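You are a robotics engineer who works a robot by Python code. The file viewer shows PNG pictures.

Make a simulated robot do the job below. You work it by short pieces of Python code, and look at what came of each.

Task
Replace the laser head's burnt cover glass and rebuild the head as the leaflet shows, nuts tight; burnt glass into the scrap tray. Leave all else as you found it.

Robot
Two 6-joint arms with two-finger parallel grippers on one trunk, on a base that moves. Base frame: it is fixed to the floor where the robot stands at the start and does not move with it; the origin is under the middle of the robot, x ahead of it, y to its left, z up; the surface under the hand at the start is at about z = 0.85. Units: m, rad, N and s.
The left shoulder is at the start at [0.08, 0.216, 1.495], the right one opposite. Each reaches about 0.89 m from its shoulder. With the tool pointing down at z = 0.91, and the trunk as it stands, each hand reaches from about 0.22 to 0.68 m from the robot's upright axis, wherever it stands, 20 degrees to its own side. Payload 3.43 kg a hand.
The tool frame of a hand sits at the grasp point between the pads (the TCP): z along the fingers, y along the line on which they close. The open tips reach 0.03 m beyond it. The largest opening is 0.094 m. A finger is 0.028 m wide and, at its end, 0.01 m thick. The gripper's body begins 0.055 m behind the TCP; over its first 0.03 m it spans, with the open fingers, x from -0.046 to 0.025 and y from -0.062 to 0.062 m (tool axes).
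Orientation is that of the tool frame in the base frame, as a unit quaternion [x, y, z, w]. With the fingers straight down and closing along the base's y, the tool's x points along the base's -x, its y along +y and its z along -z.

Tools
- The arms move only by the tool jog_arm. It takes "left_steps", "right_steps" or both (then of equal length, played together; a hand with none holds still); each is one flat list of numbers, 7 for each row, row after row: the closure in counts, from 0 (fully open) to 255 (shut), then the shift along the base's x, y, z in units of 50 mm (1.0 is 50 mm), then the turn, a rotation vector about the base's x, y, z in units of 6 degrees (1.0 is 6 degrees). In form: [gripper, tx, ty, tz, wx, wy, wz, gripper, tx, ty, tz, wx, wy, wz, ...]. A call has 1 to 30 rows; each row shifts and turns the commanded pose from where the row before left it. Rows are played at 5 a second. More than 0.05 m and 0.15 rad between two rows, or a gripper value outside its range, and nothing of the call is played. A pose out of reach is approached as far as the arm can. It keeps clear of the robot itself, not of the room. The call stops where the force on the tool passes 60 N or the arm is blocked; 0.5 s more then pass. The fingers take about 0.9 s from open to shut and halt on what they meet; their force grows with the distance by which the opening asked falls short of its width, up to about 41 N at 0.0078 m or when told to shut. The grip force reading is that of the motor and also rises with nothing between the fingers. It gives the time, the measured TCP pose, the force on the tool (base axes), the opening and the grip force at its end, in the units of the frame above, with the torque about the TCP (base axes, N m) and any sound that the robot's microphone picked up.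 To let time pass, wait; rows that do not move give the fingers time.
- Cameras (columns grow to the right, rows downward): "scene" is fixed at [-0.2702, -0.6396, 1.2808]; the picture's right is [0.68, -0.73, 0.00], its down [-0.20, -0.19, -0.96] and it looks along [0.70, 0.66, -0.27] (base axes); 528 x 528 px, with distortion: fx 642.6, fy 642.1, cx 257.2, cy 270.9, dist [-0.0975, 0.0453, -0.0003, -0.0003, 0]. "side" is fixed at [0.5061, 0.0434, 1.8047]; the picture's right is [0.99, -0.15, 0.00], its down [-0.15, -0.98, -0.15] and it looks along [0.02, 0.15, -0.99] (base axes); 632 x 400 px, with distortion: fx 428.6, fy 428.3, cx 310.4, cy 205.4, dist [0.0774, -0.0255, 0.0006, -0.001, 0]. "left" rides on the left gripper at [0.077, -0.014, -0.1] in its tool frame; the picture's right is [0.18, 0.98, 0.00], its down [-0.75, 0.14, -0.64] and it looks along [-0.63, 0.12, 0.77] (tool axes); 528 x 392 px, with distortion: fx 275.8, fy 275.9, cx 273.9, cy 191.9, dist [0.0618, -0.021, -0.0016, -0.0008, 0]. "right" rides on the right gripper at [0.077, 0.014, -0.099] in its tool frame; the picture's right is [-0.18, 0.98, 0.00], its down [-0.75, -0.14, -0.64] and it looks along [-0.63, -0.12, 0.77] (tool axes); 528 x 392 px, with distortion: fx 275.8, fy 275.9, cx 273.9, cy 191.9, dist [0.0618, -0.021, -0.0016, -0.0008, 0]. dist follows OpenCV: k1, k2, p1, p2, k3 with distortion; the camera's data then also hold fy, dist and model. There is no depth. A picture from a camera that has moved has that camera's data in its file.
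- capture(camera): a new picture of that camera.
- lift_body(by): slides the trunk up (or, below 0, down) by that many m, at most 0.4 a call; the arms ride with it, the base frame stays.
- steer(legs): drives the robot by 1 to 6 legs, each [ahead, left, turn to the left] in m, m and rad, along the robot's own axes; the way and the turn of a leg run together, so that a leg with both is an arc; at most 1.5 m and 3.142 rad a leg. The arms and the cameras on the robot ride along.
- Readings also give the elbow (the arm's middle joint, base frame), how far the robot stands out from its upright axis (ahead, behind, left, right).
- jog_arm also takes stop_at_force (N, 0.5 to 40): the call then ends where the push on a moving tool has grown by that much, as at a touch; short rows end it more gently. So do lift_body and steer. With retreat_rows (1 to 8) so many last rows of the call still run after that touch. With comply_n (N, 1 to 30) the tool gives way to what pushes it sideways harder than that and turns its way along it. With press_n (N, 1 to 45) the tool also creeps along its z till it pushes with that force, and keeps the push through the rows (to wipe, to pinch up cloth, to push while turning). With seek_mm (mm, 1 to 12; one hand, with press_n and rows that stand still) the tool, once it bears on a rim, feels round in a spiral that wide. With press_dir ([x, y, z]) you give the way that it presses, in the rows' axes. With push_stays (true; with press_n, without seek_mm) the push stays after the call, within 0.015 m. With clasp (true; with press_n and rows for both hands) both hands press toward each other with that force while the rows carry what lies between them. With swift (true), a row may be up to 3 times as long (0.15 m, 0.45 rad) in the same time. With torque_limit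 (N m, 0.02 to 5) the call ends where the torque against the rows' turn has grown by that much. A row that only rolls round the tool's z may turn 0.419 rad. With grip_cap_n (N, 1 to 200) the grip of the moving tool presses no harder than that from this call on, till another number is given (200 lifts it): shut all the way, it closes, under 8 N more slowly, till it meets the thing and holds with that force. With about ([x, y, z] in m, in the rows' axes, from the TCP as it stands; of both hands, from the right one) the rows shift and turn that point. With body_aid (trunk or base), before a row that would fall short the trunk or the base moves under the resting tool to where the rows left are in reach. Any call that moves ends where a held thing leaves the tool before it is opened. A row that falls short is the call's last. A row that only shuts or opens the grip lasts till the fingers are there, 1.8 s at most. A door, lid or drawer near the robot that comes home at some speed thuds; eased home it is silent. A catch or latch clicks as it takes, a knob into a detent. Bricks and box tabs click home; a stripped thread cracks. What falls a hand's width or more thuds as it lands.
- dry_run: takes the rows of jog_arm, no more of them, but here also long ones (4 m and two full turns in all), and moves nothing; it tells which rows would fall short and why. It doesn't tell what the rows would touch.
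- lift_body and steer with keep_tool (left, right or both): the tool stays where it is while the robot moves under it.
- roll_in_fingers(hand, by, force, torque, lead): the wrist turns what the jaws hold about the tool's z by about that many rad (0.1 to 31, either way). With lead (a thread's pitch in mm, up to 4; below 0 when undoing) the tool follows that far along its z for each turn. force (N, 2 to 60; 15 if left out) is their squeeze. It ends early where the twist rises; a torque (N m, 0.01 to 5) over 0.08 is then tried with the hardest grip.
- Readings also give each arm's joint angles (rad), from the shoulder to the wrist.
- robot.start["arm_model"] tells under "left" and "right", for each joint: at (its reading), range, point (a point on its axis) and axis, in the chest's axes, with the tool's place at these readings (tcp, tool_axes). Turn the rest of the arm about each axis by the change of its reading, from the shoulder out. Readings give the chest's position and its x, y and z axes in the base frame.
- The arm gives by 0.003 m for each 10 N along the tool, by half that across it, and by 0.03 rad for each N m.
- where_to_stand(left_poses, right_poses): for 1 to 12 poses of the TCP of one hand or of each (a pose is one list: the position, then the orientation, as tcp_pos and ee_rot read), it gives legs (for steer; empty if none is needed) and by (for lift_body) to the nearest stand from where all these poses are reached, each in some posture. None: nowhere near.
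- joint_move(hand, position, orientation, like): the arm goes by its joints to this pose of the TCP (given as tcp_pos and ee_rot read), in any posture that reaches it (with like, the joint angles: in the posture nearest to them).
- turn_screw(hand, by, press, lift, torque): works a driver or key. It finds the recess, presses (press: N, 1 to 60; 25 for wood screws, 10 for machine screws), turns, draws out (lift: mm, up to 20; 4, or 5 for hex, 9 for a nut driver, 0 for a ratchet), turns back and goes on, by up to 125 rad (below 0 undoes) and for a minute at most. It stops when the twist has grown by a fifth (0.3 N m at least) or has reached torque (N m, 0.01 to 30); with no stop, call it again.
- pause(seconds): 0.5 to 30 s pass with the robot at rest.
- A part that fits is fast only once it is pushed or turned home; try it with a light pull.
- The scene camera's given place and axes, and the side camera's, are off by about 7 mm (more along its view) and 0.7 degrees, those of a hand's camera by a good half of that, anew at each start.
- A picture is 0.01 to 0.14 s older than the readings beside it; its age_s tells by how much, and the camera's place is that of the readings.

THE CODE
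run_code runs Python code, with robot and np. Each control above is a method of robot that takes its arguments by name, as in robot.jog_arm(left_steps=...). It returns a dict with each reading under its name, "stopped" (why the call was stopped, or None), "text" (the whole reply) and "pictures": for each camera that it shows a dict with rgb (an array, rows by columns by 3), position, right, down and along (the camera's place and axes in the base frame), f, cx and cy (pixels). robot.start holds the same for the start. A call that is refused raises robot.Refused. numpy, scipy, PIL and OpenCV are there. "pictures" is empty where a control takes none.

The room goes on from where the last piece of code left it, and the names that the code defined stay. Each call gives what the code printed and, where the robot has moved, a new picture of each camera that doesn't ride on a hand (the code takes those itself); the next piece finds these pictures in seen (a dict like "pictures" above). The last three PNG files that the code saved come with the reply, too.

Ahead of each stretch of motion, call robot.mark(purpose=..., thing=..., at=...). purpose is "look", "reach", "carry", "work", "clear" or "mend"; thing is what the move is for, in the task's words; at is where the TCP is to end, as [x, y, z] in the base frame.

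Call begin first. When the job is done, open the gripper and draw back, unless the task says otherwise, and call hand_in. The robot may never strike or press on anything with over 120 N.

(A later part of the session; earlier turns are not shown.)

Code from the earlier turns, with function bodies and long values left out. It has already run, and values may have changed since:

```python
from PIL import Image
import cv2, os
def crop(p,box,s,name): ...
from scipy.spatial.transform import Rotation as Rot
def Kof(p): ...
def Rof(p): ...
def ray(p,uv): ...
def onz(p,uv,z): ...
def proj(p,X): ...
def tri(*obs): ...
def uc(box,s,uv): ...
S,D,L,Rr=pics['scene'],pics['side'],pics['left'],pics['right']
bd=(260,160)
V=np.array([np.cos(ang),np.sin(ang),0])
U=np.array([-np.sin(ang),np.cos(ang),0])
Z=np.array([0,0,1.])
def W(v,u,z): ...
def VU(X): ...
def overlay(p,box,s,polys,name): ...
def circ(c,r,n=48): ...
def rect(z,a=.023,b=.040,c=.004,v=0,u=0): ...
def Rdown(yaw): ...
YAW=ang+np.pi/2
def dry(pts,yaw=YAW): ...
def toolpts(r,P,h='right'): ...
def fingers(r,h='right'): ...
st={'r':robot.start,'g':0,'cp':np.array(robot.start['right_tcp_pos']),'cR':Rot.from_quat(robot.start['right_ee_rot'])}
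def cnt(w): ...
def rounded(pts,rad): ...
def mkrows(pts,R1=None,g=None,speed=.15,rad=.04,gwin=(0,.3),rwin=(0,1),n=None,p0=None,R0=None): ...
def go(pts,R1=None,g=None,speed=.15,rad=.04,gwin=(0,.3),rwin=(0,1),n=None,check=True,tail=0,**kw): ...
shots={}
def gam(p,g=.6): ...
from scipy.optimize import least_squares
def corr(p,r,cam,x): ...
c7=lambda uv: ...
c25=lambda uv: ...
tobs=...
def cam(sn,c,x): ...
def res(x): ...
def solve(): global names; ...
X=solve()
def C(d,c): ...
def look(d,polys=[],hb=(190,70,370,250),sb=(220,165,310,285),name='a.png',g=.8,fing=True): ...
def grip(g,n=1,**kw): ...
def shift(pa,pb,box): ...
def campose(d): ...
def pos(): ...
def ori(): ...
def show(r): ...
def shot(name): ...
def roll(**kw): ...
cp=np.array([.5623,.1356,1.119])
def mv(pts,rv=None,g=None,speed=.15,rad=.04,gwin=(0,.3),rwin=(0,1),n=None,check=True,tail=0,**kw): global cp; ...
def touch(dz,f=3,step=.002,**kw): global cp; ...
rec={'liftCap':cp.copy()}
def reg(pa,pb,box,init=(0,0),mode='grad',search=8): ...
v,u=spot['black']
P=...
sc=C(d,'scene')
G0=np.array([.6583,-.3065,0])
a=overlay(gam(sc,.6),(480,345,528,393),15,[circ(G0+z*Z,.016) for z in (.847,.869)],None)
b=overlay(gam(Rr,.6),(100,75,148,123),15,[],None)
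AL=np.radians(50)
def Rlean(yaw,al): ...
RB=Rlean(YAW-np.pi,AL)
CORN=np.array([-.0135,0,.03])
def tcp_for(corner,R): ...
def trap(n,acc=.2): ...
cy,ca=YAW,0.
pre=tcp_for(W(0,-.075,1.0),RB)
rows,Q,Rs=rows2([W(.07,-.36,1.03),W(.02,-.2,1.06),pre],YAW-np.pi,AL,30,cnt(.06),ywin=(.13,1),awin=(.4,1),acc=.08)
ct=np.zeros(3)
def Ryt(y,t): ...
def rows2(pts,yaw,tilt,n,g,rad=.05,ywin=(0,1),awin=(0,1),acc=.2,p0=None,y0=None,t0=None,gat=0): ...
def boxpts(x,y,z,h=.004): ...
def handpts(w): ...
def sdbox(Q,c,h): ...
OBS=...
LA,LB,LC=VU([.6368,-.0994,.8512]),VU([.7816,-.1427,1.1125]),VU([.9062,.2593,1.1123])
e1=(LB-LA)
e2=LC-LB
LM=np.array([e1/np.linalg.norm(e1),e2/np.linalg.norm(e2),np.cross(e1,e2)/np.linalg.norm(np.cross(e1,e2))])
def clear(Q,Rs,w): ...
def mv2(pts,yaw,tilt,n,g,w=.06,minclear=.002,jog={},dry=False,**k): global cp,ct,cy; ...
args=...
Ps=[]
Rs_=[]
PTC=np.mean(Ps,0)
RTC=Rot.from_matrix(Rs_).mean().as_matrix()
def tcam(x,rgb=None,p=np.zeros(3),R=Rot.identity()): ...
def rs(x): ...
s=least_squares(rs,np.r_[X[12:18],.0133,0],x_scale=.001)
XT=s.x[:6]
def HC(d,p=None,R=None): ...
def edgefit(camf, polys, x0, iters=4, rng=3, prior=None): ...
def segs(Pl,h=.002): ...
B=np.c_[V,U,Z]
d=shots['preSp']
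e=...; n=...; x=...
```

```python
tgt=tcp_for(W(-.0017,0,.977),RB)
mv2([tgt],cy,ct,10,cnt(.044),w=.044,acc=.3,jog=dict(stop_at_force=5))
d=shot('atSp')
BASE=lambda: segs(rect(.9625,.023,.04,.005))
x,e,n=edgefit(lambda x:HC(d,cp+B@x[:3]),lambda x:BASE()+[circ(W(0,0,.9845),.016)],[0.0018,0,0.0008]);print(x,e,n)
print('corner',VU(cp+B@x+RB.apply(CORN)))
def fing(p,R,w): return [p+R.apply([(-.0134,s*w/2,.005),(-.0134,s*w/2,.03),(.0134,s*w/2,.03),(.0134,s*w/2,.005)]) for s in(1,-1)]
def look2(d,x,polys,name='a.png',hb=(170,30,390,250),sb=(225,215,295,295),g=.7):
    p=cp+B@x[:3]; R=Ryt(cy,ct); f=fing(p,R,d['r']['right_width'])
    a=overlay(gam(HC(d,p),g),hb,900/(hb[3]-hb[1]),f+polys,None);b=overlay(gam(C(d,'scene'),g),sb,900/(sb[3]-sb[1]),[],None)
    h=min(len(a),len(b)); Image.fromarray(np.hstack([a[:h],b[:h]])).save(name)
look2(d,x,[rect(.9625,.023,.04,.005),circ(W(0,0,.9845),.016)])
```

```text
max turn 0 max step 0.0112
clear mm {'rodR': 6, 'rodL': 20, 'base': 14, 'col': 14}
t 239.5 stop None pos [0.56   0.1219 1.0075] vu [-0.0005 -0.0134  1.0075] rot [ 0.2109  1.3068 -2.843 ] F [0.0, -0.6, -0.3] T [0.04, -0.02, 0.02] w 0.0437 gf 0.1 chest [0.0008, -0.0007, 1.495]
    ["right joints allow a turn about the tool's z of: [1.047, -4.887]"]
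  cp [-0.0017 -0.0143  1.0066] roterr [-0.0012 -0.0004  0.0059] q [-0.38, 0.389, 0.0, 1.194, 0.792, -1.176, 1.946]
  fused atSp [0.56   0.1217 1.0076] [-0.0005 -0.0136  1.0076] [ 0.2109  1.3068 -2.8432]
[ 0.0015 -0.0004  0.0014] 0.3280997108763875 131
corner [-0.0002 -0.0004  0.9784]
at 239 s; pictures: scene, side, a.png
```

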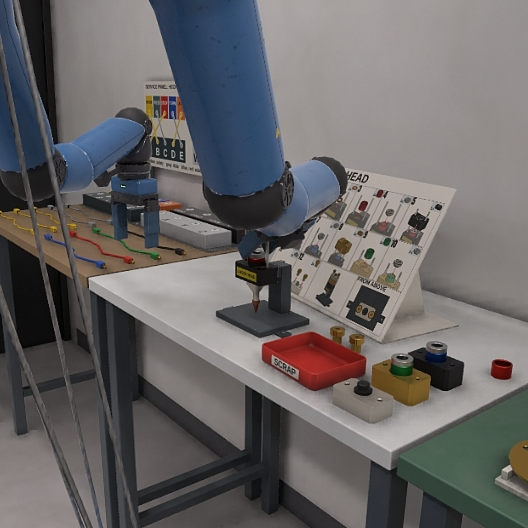

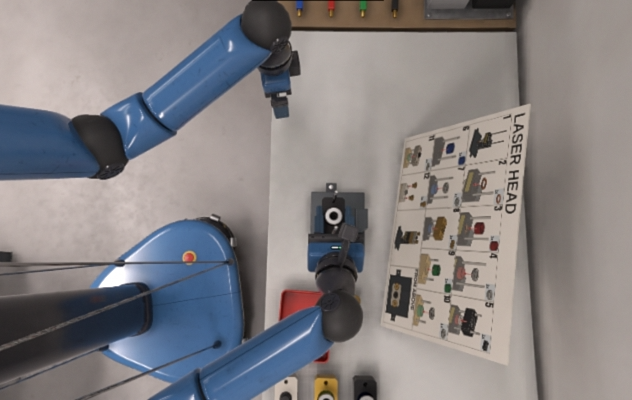

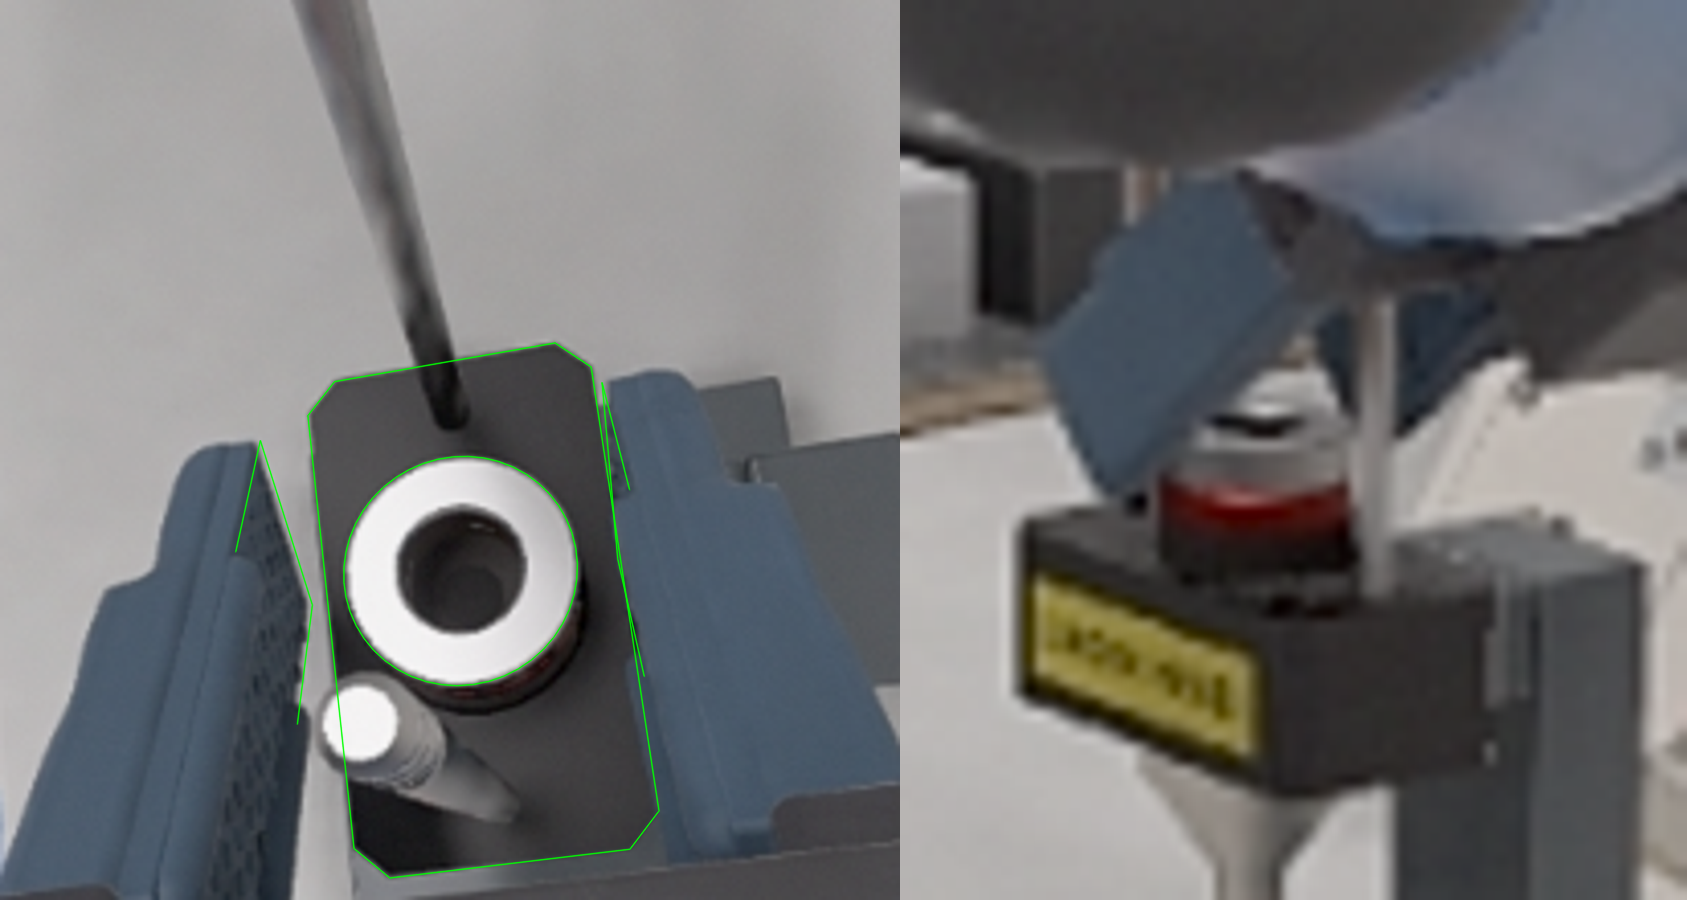

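```python
r=grip(255,grip_cap_n=16)
d=shot('gripSp');rec['gripSp']=cp.copy()
x,e,n=edgefit(lambda x:HC(d,cp+B@x[:3]),lambda x:BASE()+[circ(W(0,0,.9845),.016)],[0.0018,0,0.0008]);print(x,e,n)
look2(d,x,[],'a.png')
SP=(-.09,-.04)
robot.mark(purpose='carry',thing='spacer',at=list(tcp_for(W(*SP,.853),RB)))
if .029<r['right_width']<.034:
    mv([cp+.015*Z],g=255,n=4,check=False)
    d=shot('liftSp');rec['liftSp']=cp.copy();look2(d,x,[],'b.png')
```

```text
t 240.8 stop None pos [0.5604 0.1219 1.0078] vu [-0.0002 -0.0133  1.0078] rot [ 0.2109  1.3068 -2.843 ] F [0.1, -0.5, 1.5] T [-0.02, 0.0, 0.0] w 0.0313 gf 13.7 chest [0.0006, -0.0009, 1.4951]
    ["right joints allow a turn about the tool's z of: [1.047, -4.887]"]
  fused gripSp [0.5604 0.1217 1.0079] [-0.0002 -0.0136  1.0079] [ 0.2107  1.3069 -2.8432]
[ 0.0019 -0.0005  0.0031] 0.21349592229292244 85
t 241.9 stop None pos [0.5608 0.1206 1.0221] vu [ 0.0005 -0.0145  1.0221] rot [ 0.2109  1.3068 -2.843 ] F [-1.0, 0.1, -0.2] T [-0.01, 0.03, 0.01] w 0.0313 gf 13.2 chest [0.0008, -0.0007, 1.495]
    ["right joints allow a turn about the tool's z of: [0.873, -4.887]"]
  cp [0.5587 0.1212 1.0216] [-0.0017 -0.0143  1.0216]
  fused liftSp [0.5611 0.1205 1.022 ] [ 0.0007 -0.0145  1.022 ] [ 0.2109  1.3068 -2.8436]
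at 242 s; pictures: scene, side, a.png, b.png
```

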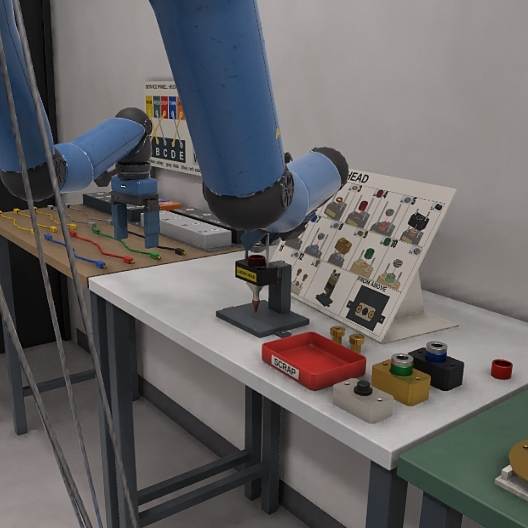

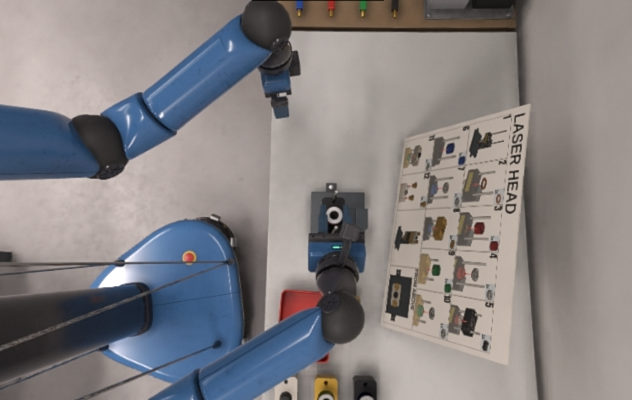

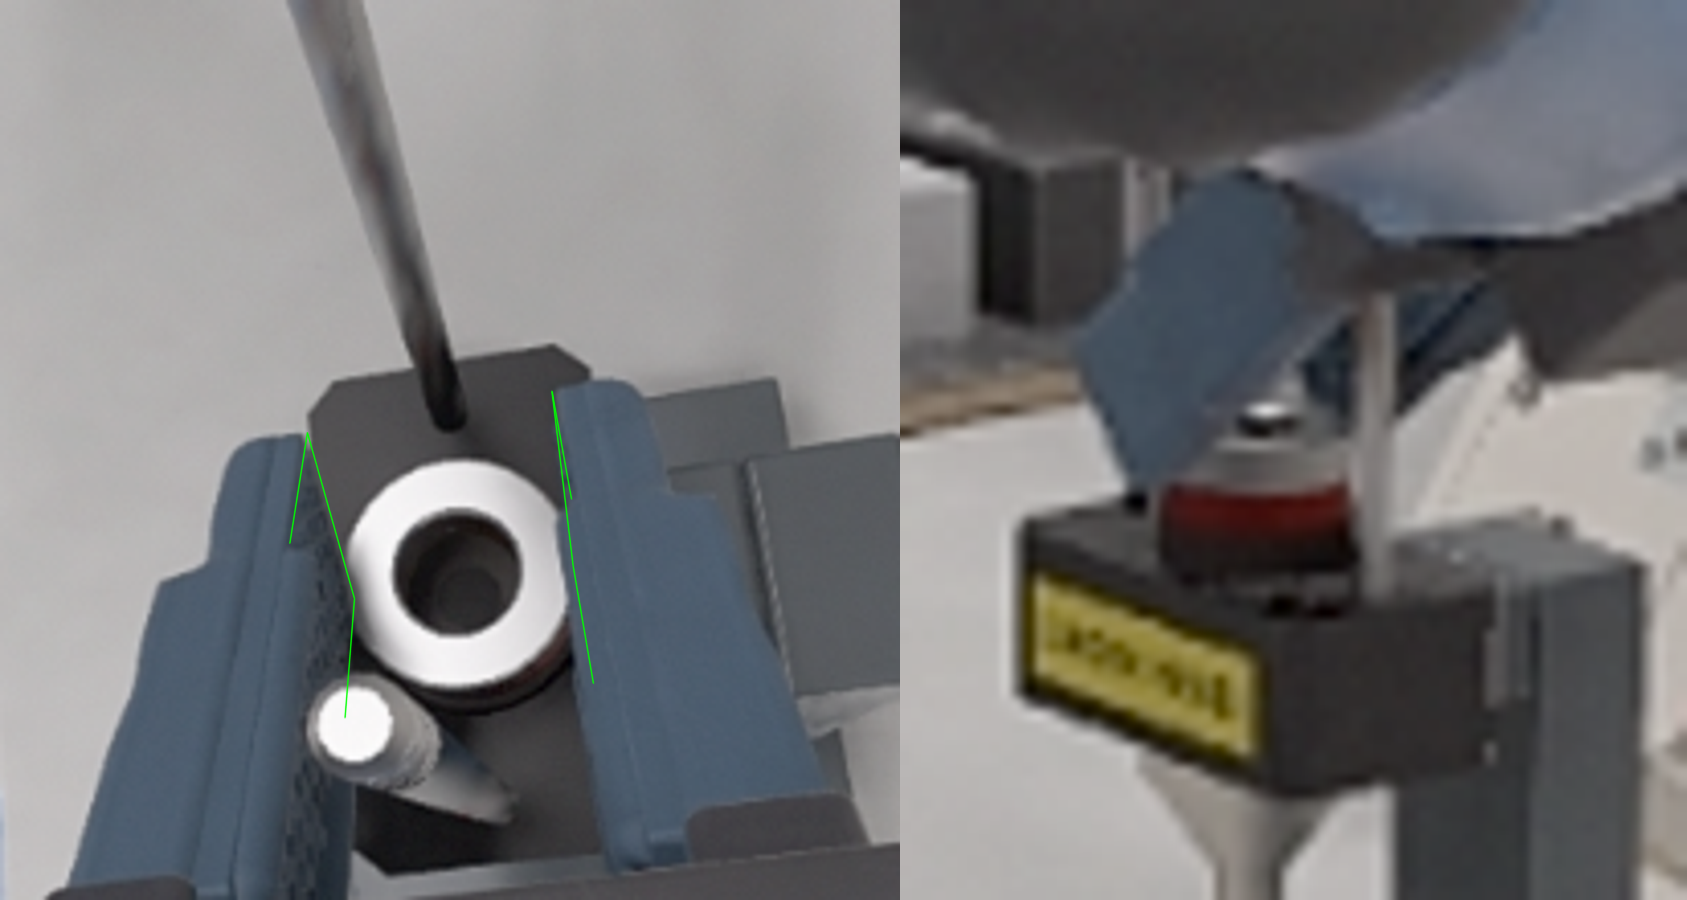

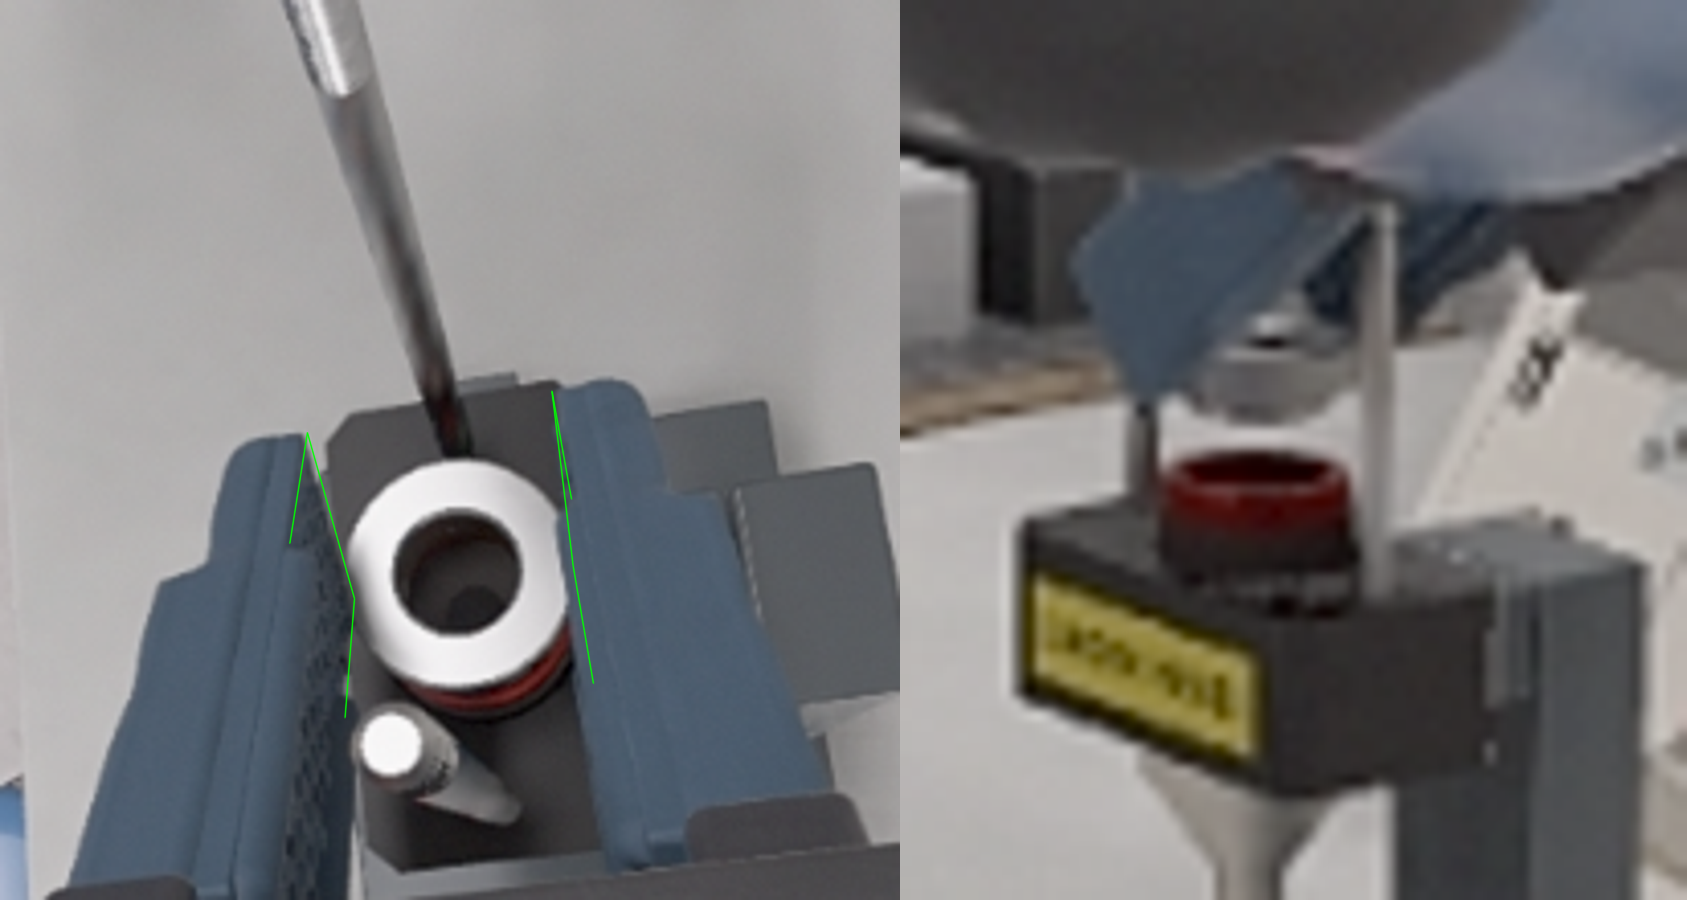

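```python
SP=(-.09,-.015)
T=lambda v,u,z,R=RB: tcp_for(W(v,u,z),R)
robot.mark(purpose='carry',thing='spacer',at=list(T(*SP,.853)))
mv2([T(-.0017,0,1.085),T(-.095,-.008,1.085),T(*SP,.93),T(*SP,.860)],cy,ct,18,255,w=.032,acc=.25,rad=[.03,.05,.03],minclear=.004)
touch(-.012,2.5,step=.0015)
d=shot('setSp');rec['setSp']=cp.copy();print(VU(cp+RB.apply(CORN)));look2(d,x,[],'a.png',sb=(185,280,255,360))
```

```text
max turn 0 max step 0.0282
clear mm {'rodR': 7, 'rodL': 15, 'base': 19, 'col': 29, 'plate': 20, 'tray': 36, 'table': 13}
t 245.8 stop None pos [0.4703 0.1207 0.8906] vu [-0.0889 -0.029   0.8906] rot [ 0.2109  1.3068 -2.843 ] F [-0.2, -0.4, -0.7] T [0.01, 0.03, 0.0] w 0.0313 gf 13.0 chest [0.0008, -0.0008, 1.495]
    ["right joints allow a turn about the tool's z of: [1.222, -4.712]"]
  cp [-0.09   -0.0293  0.8896] roterr [-0.0012 -0.0004  0.0059] q [-0.461, 0.216, 0.0, 1.07, 0.902, -0.918, 1.751]
t 247.8 stop stopped in row 8 (right hand): the force on the tool changed by as much as was asked; the commanded pose now lies on the row's line, as far along as the tool got pos [0.4705 0.1202 0.8834] vu [-0.0886 -0.0295  0.8834] rot [ 0.2109  1.3068 -2.843 ] F [-0.1, 0.4, 0.8] T [-0.01, 0.0, 0.0] w 0.0313 gf 13.6 chest [0.0008, -0.0008, 1.495]
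    ["right joints allow a turn about the tool's z of: [1.222, -4.712]", "stopped in row 8 (right hand): the force on the tool changed by as much as was asked; the commanded pose now lies on the row's line, as far along as the tool got"]
  cp [0.4691 0.1206 0.8834] [-0.09   -0.0293  0.8834]
  fused setSp [0.4703 0.1205 0.8833] [-0.0889 -0.0293  0.8833] [ 0.2106  1.3078 -2.8426]
[-0.09   -0.015   0.8538]
at 248 s; pictures: scene, side, a.png
```

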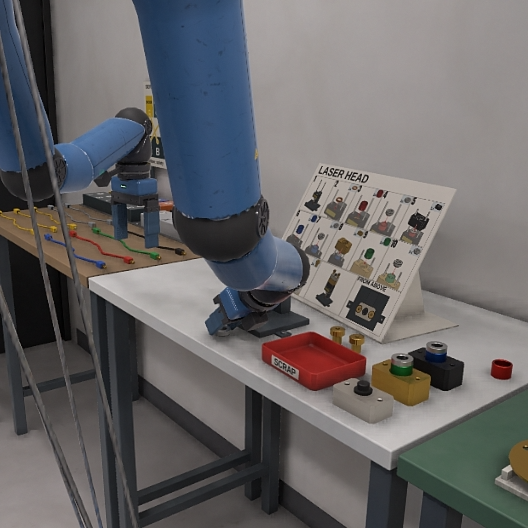

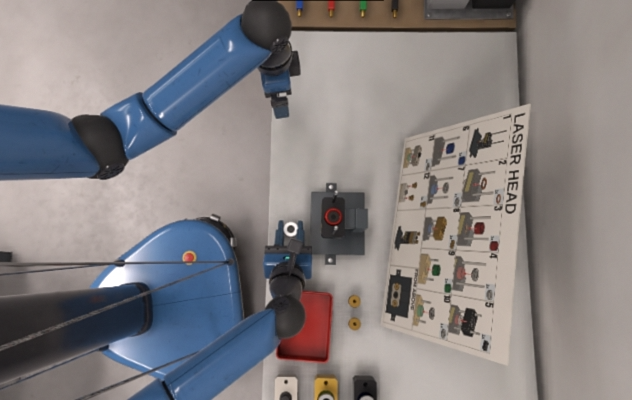

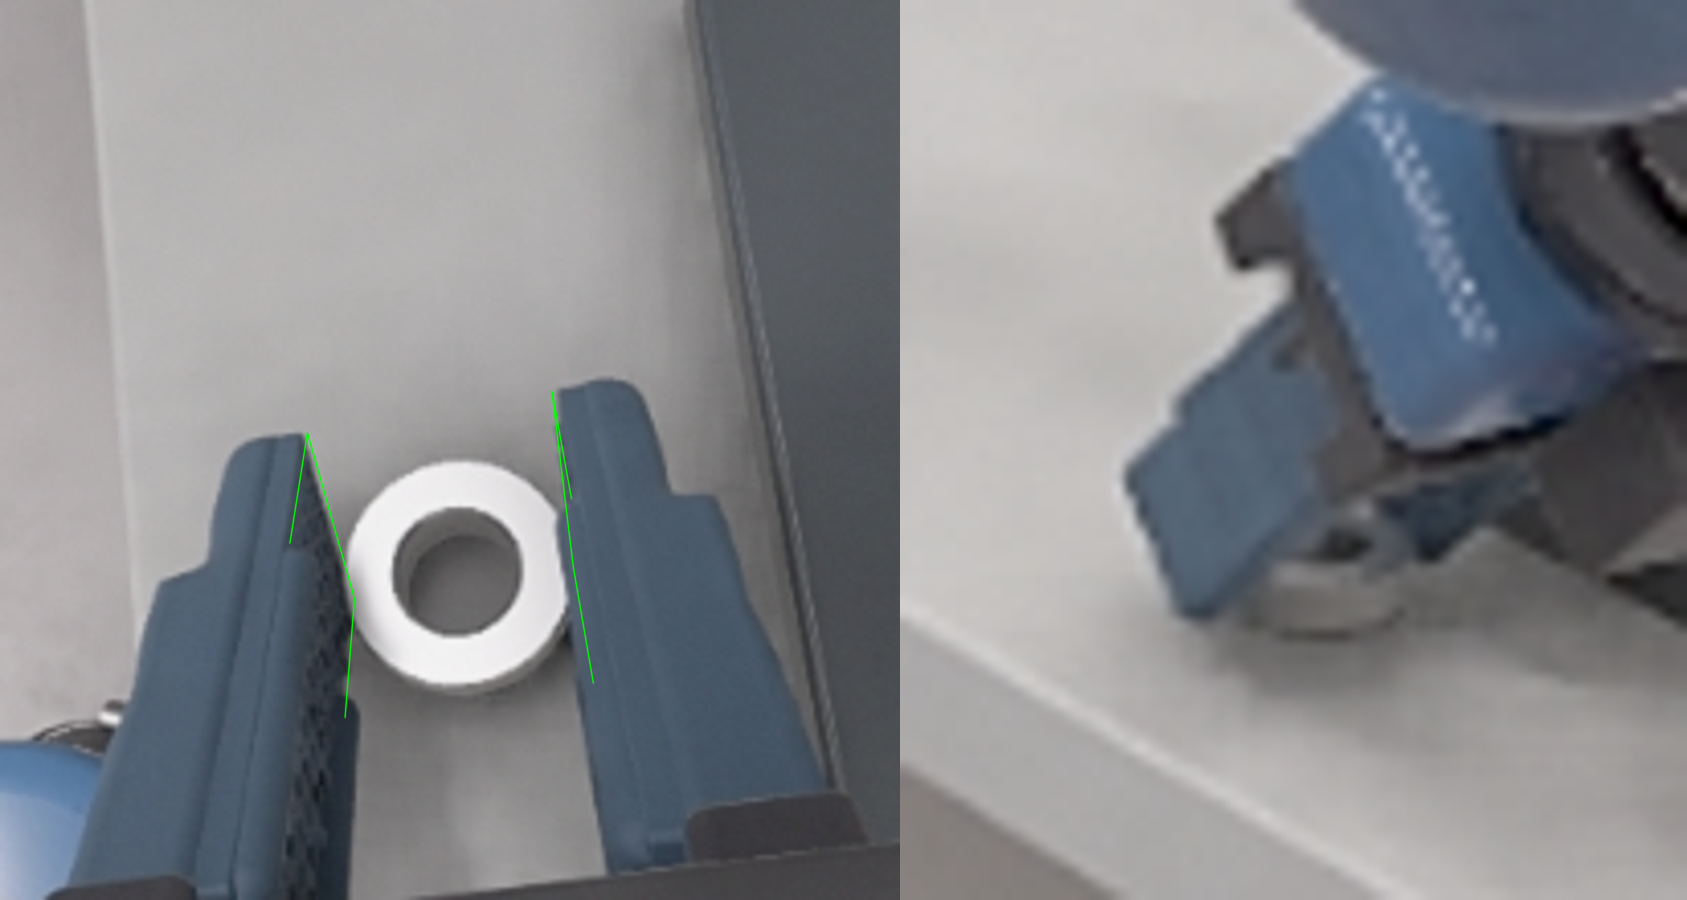

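```python
robot.mark(purpose='clear',thing='spacer',at=list(T(*SP,.92)))
grip(cnt(.044))
d=shot('relSp');look2(d,x,[],'a.png',sb=(185,280,255,360))
robot.mark(purpose='reach',thing='burnt cover glass',at=list(T(-.0017,0,.9655)))
mv2([T(-.09,-.02,.93),T(-.07,-.085,.995),T(-.0017,-.075,.995),T(-.0017,-.015,.982),T(-.0017,0,.9655)],cy,ct,18,cnt(.044),w=.044,acc=.4,rad=[.04,.04,.025,.02],minclear=.002)
d=shot('atOld')
x,e,n=edgefit(lambda x:HC(d,cp+B@x[:3]),lambda x:BASE(),[0.0018,0,0.0008]);print(x,e,n)
print('corner',VU(cp+B@x+RB.apply(CORN)))
look2(d,x,[rect(.9625,.023,.04,.005),circ(W(0,0,.9765),.016)],'b.png')
```

```text
t 248.7 stop None pos [0.4715 0.12   0.884 ] vu [-0.0876 -0.0295  0.884 ] rot [ 0.2015  1.2996 -2.8498] F [0.3, -0.4, 0.4] T [-0.02, 0.0, -0.03] w 0.0442 gf 0.0 chest [0.0007, -0.0008, 1.495]
    ["right joints allow a turn about the tool's z of: [1.222, -4.712]"]
  fused relSp [0.4703 0.1206 0.8836] [-0.0889 -0.0292  0.8836] [ 0.2025  1.3003 -2.8499]
max turn 0 max step 0.0275
clear mm {'rodR': 6, 'rodL': 20, 'base': 3, 'col': 3, 'plate': 12, 'tray': 31, 'table': 6}
t 252.5 stop None pos [0.56   0.1213 0.9951] vu [-0.0005 -0.014   0.9951] rot [ 0.2015  1.2996 -2.8498] F [-0.9, -0.1, 0.1] T [-0.02, 0.01, 0.0] w 0.0442 gf 0.0 chest [0.0008, -0.0007, 1.495]
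    ["right joints allow a turn about the tool's z of: [1.047, -4.887]"]
  cp [-0.0017 -0.0143  0.9951] roterr [-0.007   0.0064  0.0057] q [-0.38, 0.4, 0.0, 1.141, 0.801, -1.152, 1.92]
  fused atOld [0.56   0.121  0.9956] [-0.0004 -0.0143  0.9956] [ 0.2026  1.3012 -2.8499]
[ 0.0017 -0.0006  0.0002] 0.1733056446300203 83
corner [ 0.     -0.0006  0.9657]
at 253 s; pictures: scene, side, a.png, b.png
```

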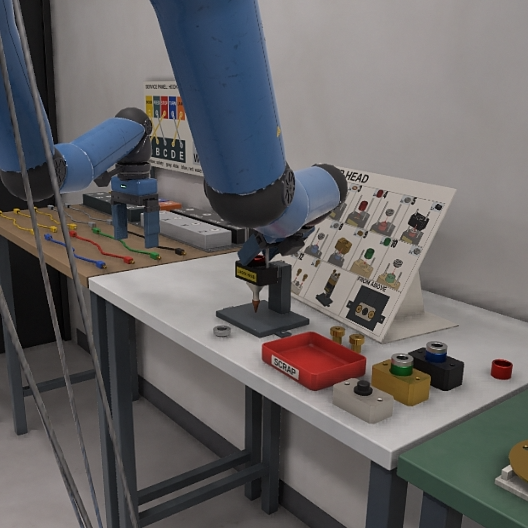

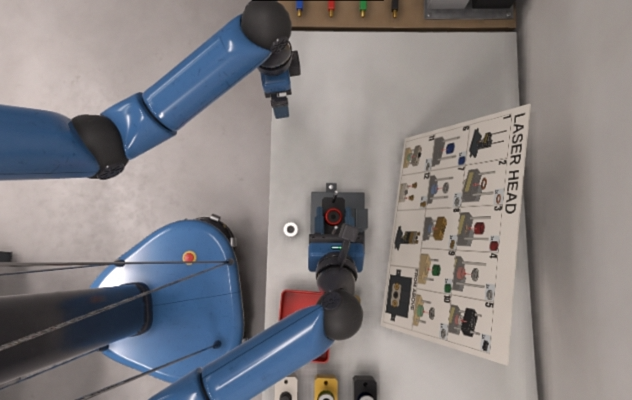

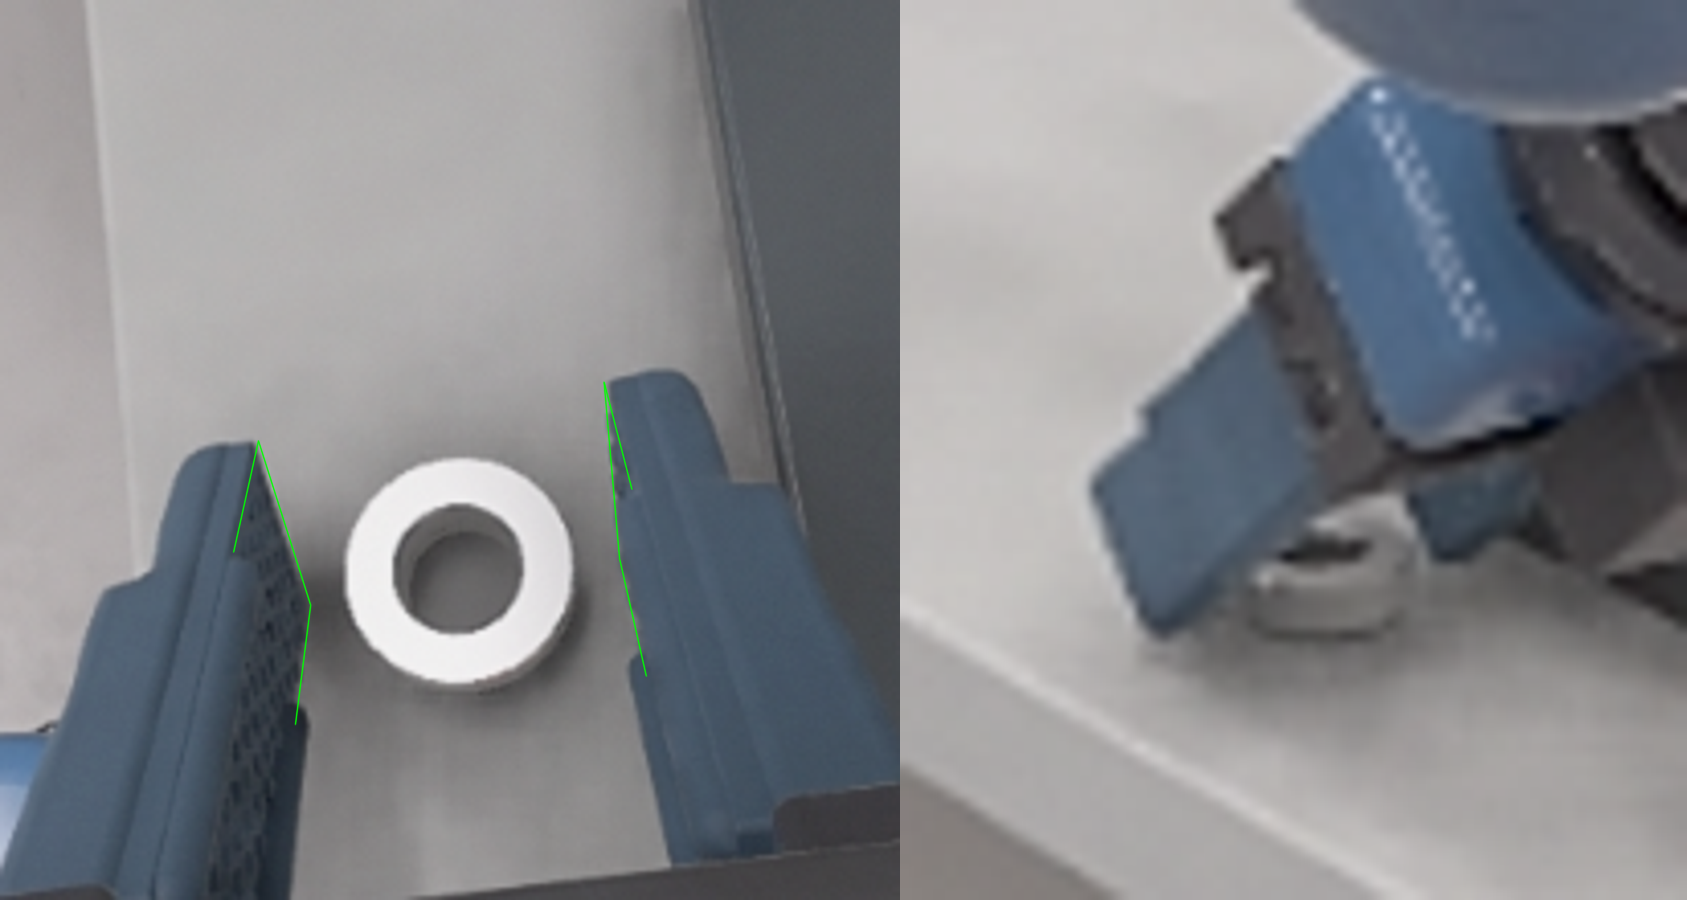

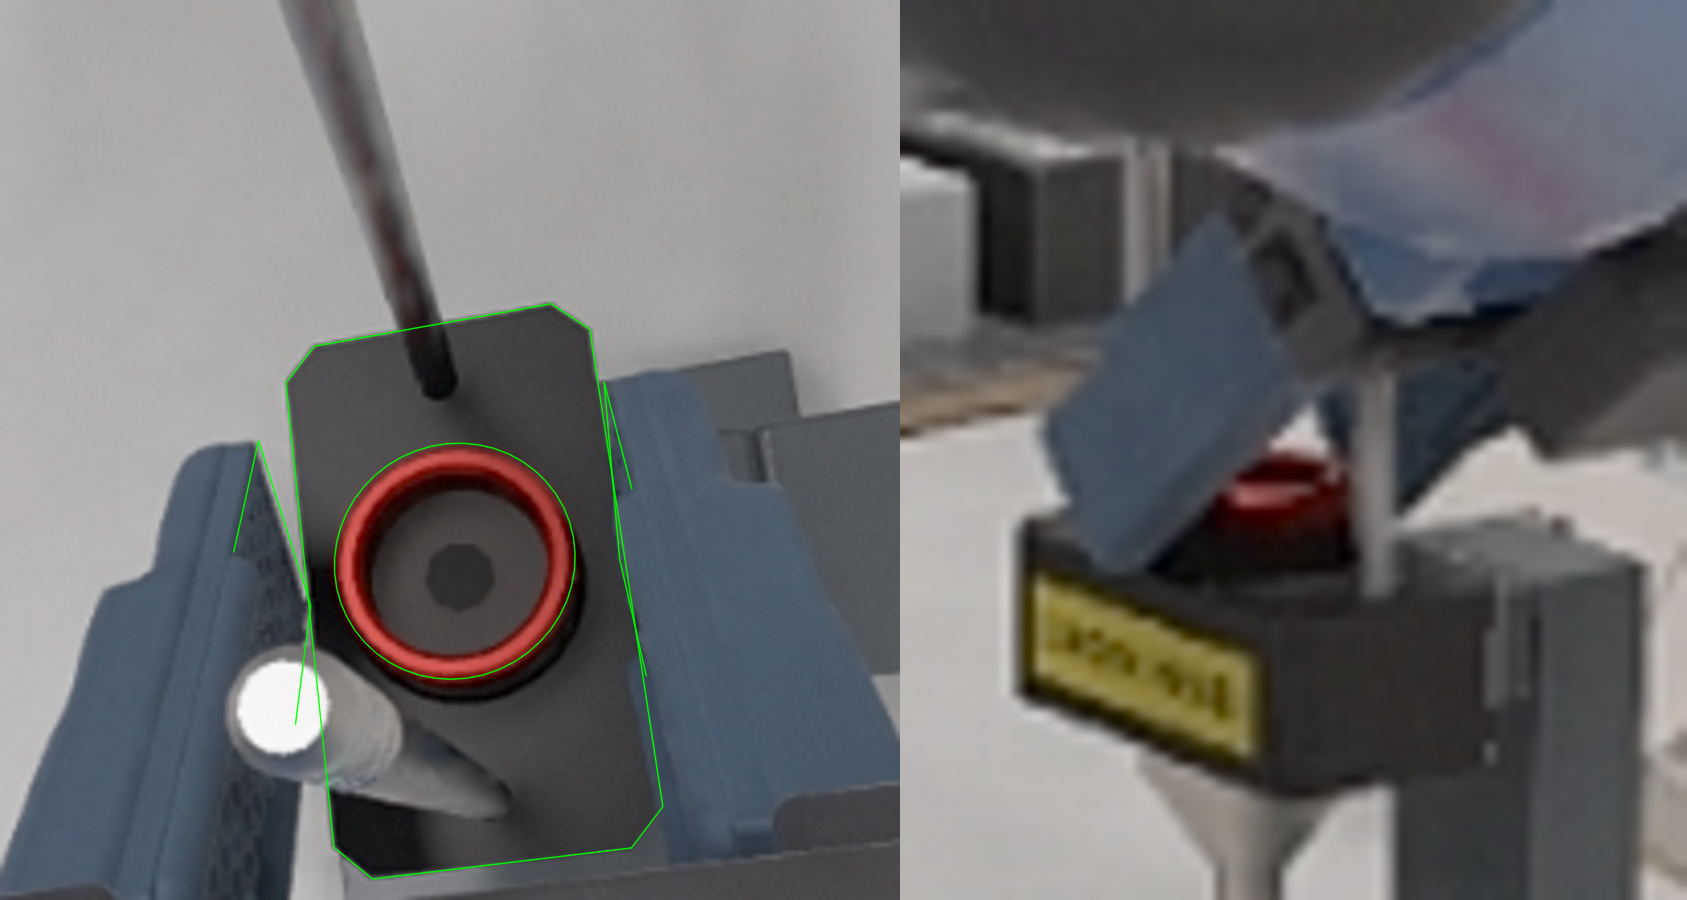

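```python
r=grip(255,grip_cap_n=18)
d=shot('gripOld');rec['gripOld']=cp.copy()
TR=(-.053,-.195)
robot.mark(purpose='carry',thing='burnt cover glass',at=list(T(*TR,.86)))
if .029<r['right_width']<.034:
    mv([cp+.018*Z],g=255,n=4,check=False,stop_at_force=10)
    d=shot('liftOld');rec['liftOld']=cp.copy();look2(d,x,[],'b.png')
del OBS['tray']
tc=[VU(onz(C(shots['start'],'side'),uc(bd,5,uv),0.874)) for uv in [(108,648),(368,662),(343,1012),(80,995)]];print(tc)
overlay(C(d,'scene'),(250,320,380,400),8,[np.array([W(*p) for p in tc+tc[:1]]),np.array([W(p[0],p[1],.848) for p in tc+tc[:1]])],'a.png')
```

```text
t 253.9 stop None pos [0.5602 0.1208 0.9949] vu [-0.0002 -0.0144  0.9949] rot [ 0.2109  1.3068 -2.843 ] F [-0.8, -0.8, 1.3] T [0.02, -0.02, 0.04] w 0.031 gf 15.3 chest [0.0006, -0.0008, 1.4951]
    ["right joints allow a turn about the tool's z of: [1.047, -4.887]"]
  fused gripOld [0.5603 0.1207 0.9944] [-0.0001 -0.0145  0.9944] [ 0.2111  1.3055 -2.8432]
t 255.3 stop None pos [0.5593 0.121  1.013 ] vu [-0.0011 -0.0144  1.013 ] rot [ 0.2131  1.3054 -2.848 ] F [-0.1, -0.2, 0.1] T [0.01, 0.01, 0.03] w 0.0309 gf 15.2 chest [0.0008, -0.0008, 1.495]
    ["right joints allow a turn about the tool's z of: [1.047, -4.887]"]
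  cp [0.5587 0.1212 1.0131] [-0.0017 -0.0143  1.0131]
  fused liftOld [0.5592 0.1212 1.0129] [-0.0012 -0.0142  1.0129] [ 0.2117  1.3059 -2.846 ]
[array([-0.1027, -0.1457,  0.874 ]), array([ 0.008 , -0.1496,  0.874 ]), array([-0.0011, -0.2904,  0.874 ]), array([-0.1099, -0.2856,  0.874 ])]
at 255 s; pictures: scene, side, b.png, a.png
```

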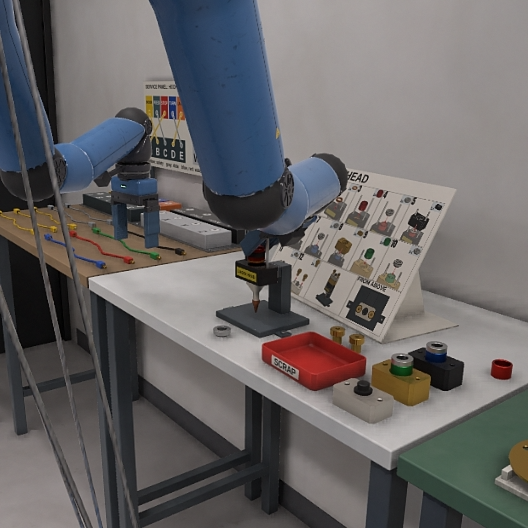

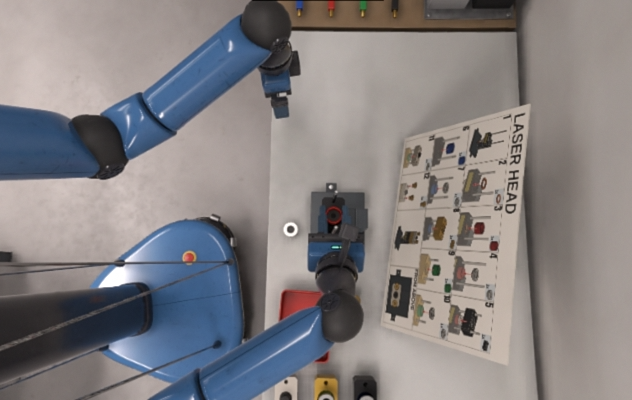

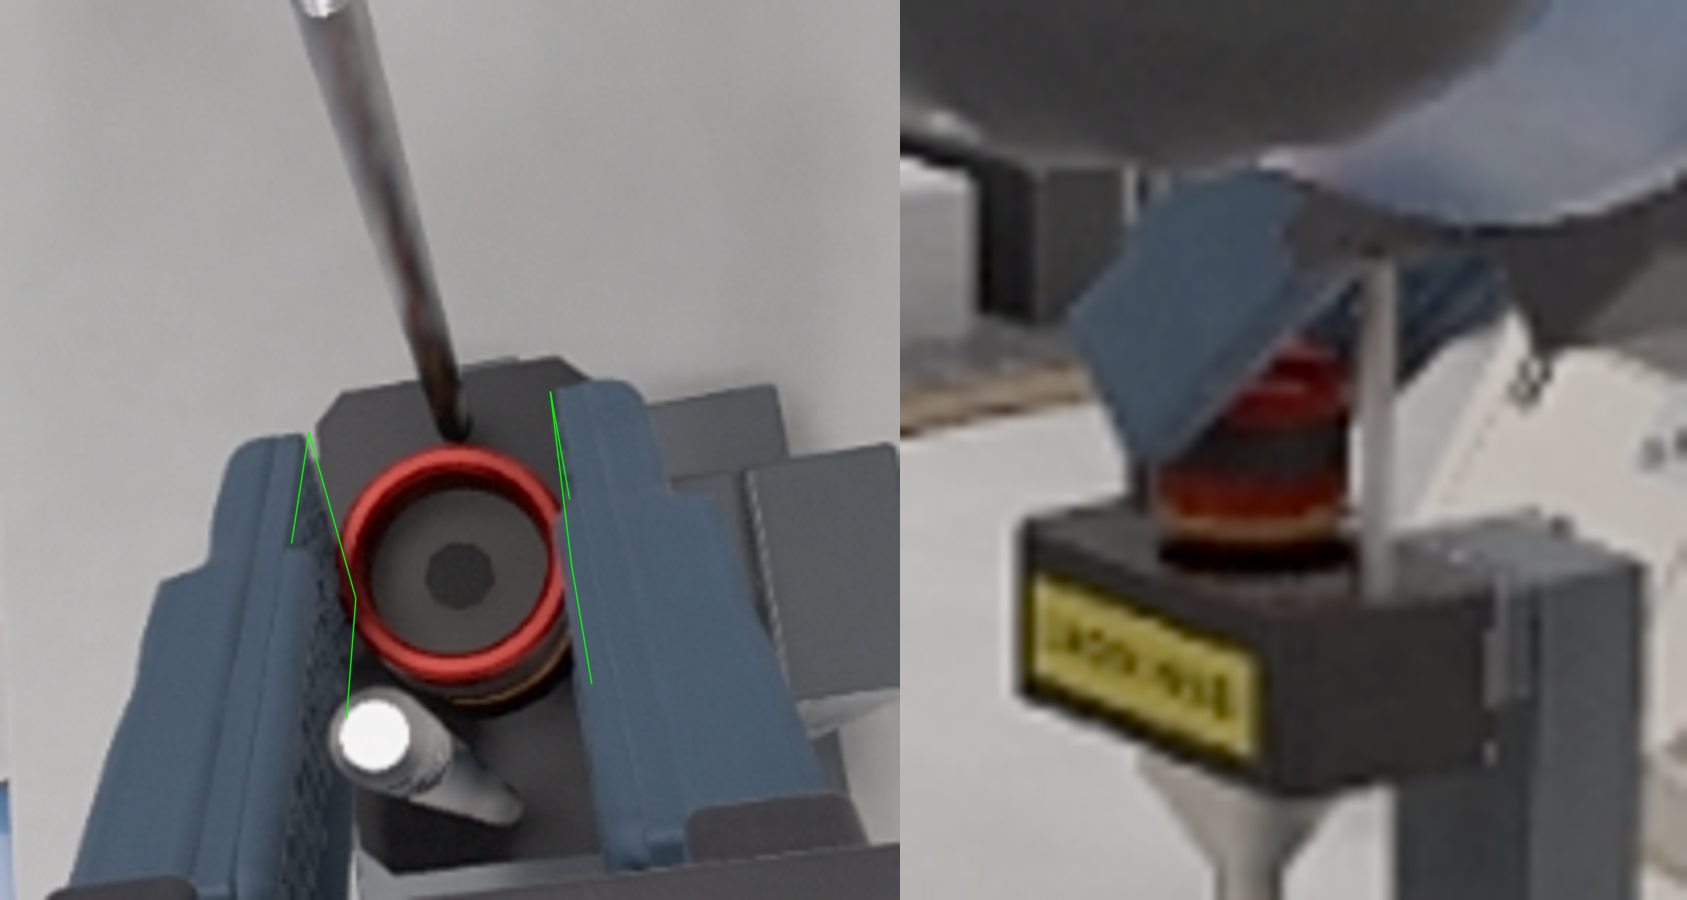

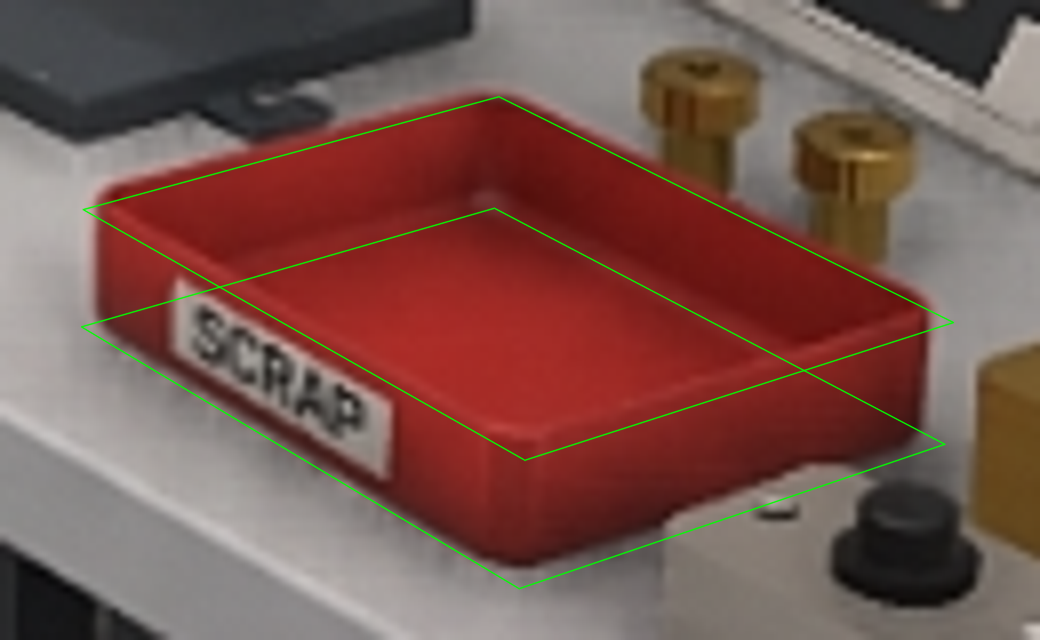

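```python
def avg(c,n=4):
    ps=[robot.capture(camera=c)['pictures'][c] for _ in range(n)]; p=dict(ps[-1]); p['rgb']=np.mean([q['rgb'] for q in ps],0).astype(np.uint8); return p
def close(name,P=[],hb=(245,130,345,230),sb=(235,232,281,278)):
    sc=corr(avg('scene'),None,None,X[:6]); h=avg('right',2)
    a=overlay(gam(h,.6),hb,8,[],None); b=overlay(gam(sc,.6),sb,800/(sb[3]-sb[1]),P,None)
    m=min(len(a),len(b)); Image.fromarray(np.hstack([a[:m],b[:m]])).save(name)
close('a.png')
d=shots['liftOld']
a=overlay(gam(d['right'],.6),(245,130,345,230),8,[],None); b=overlay(gam(C(d,'scene'),.6),(235,232,281,278),800/46,[circ(W(0,0,z),.016)[22:42] for z in (.9945,.9745,.9715,.9625)],None)
Image.fromarray(np.hstack([a[:799],b[:799]])).save('b.png')
im=Image.fromarray(shots['aboveR']['right']['rgb']).crop((0,110,130,330)).rotate(-120,expand=True,resample=Image.BICUBIC); im.resize((im.width*5,im.height*5),Image.LANCZOS).save('c.png')
```

```text
at 255 s; pictures: a.png, b.png, c.png
```

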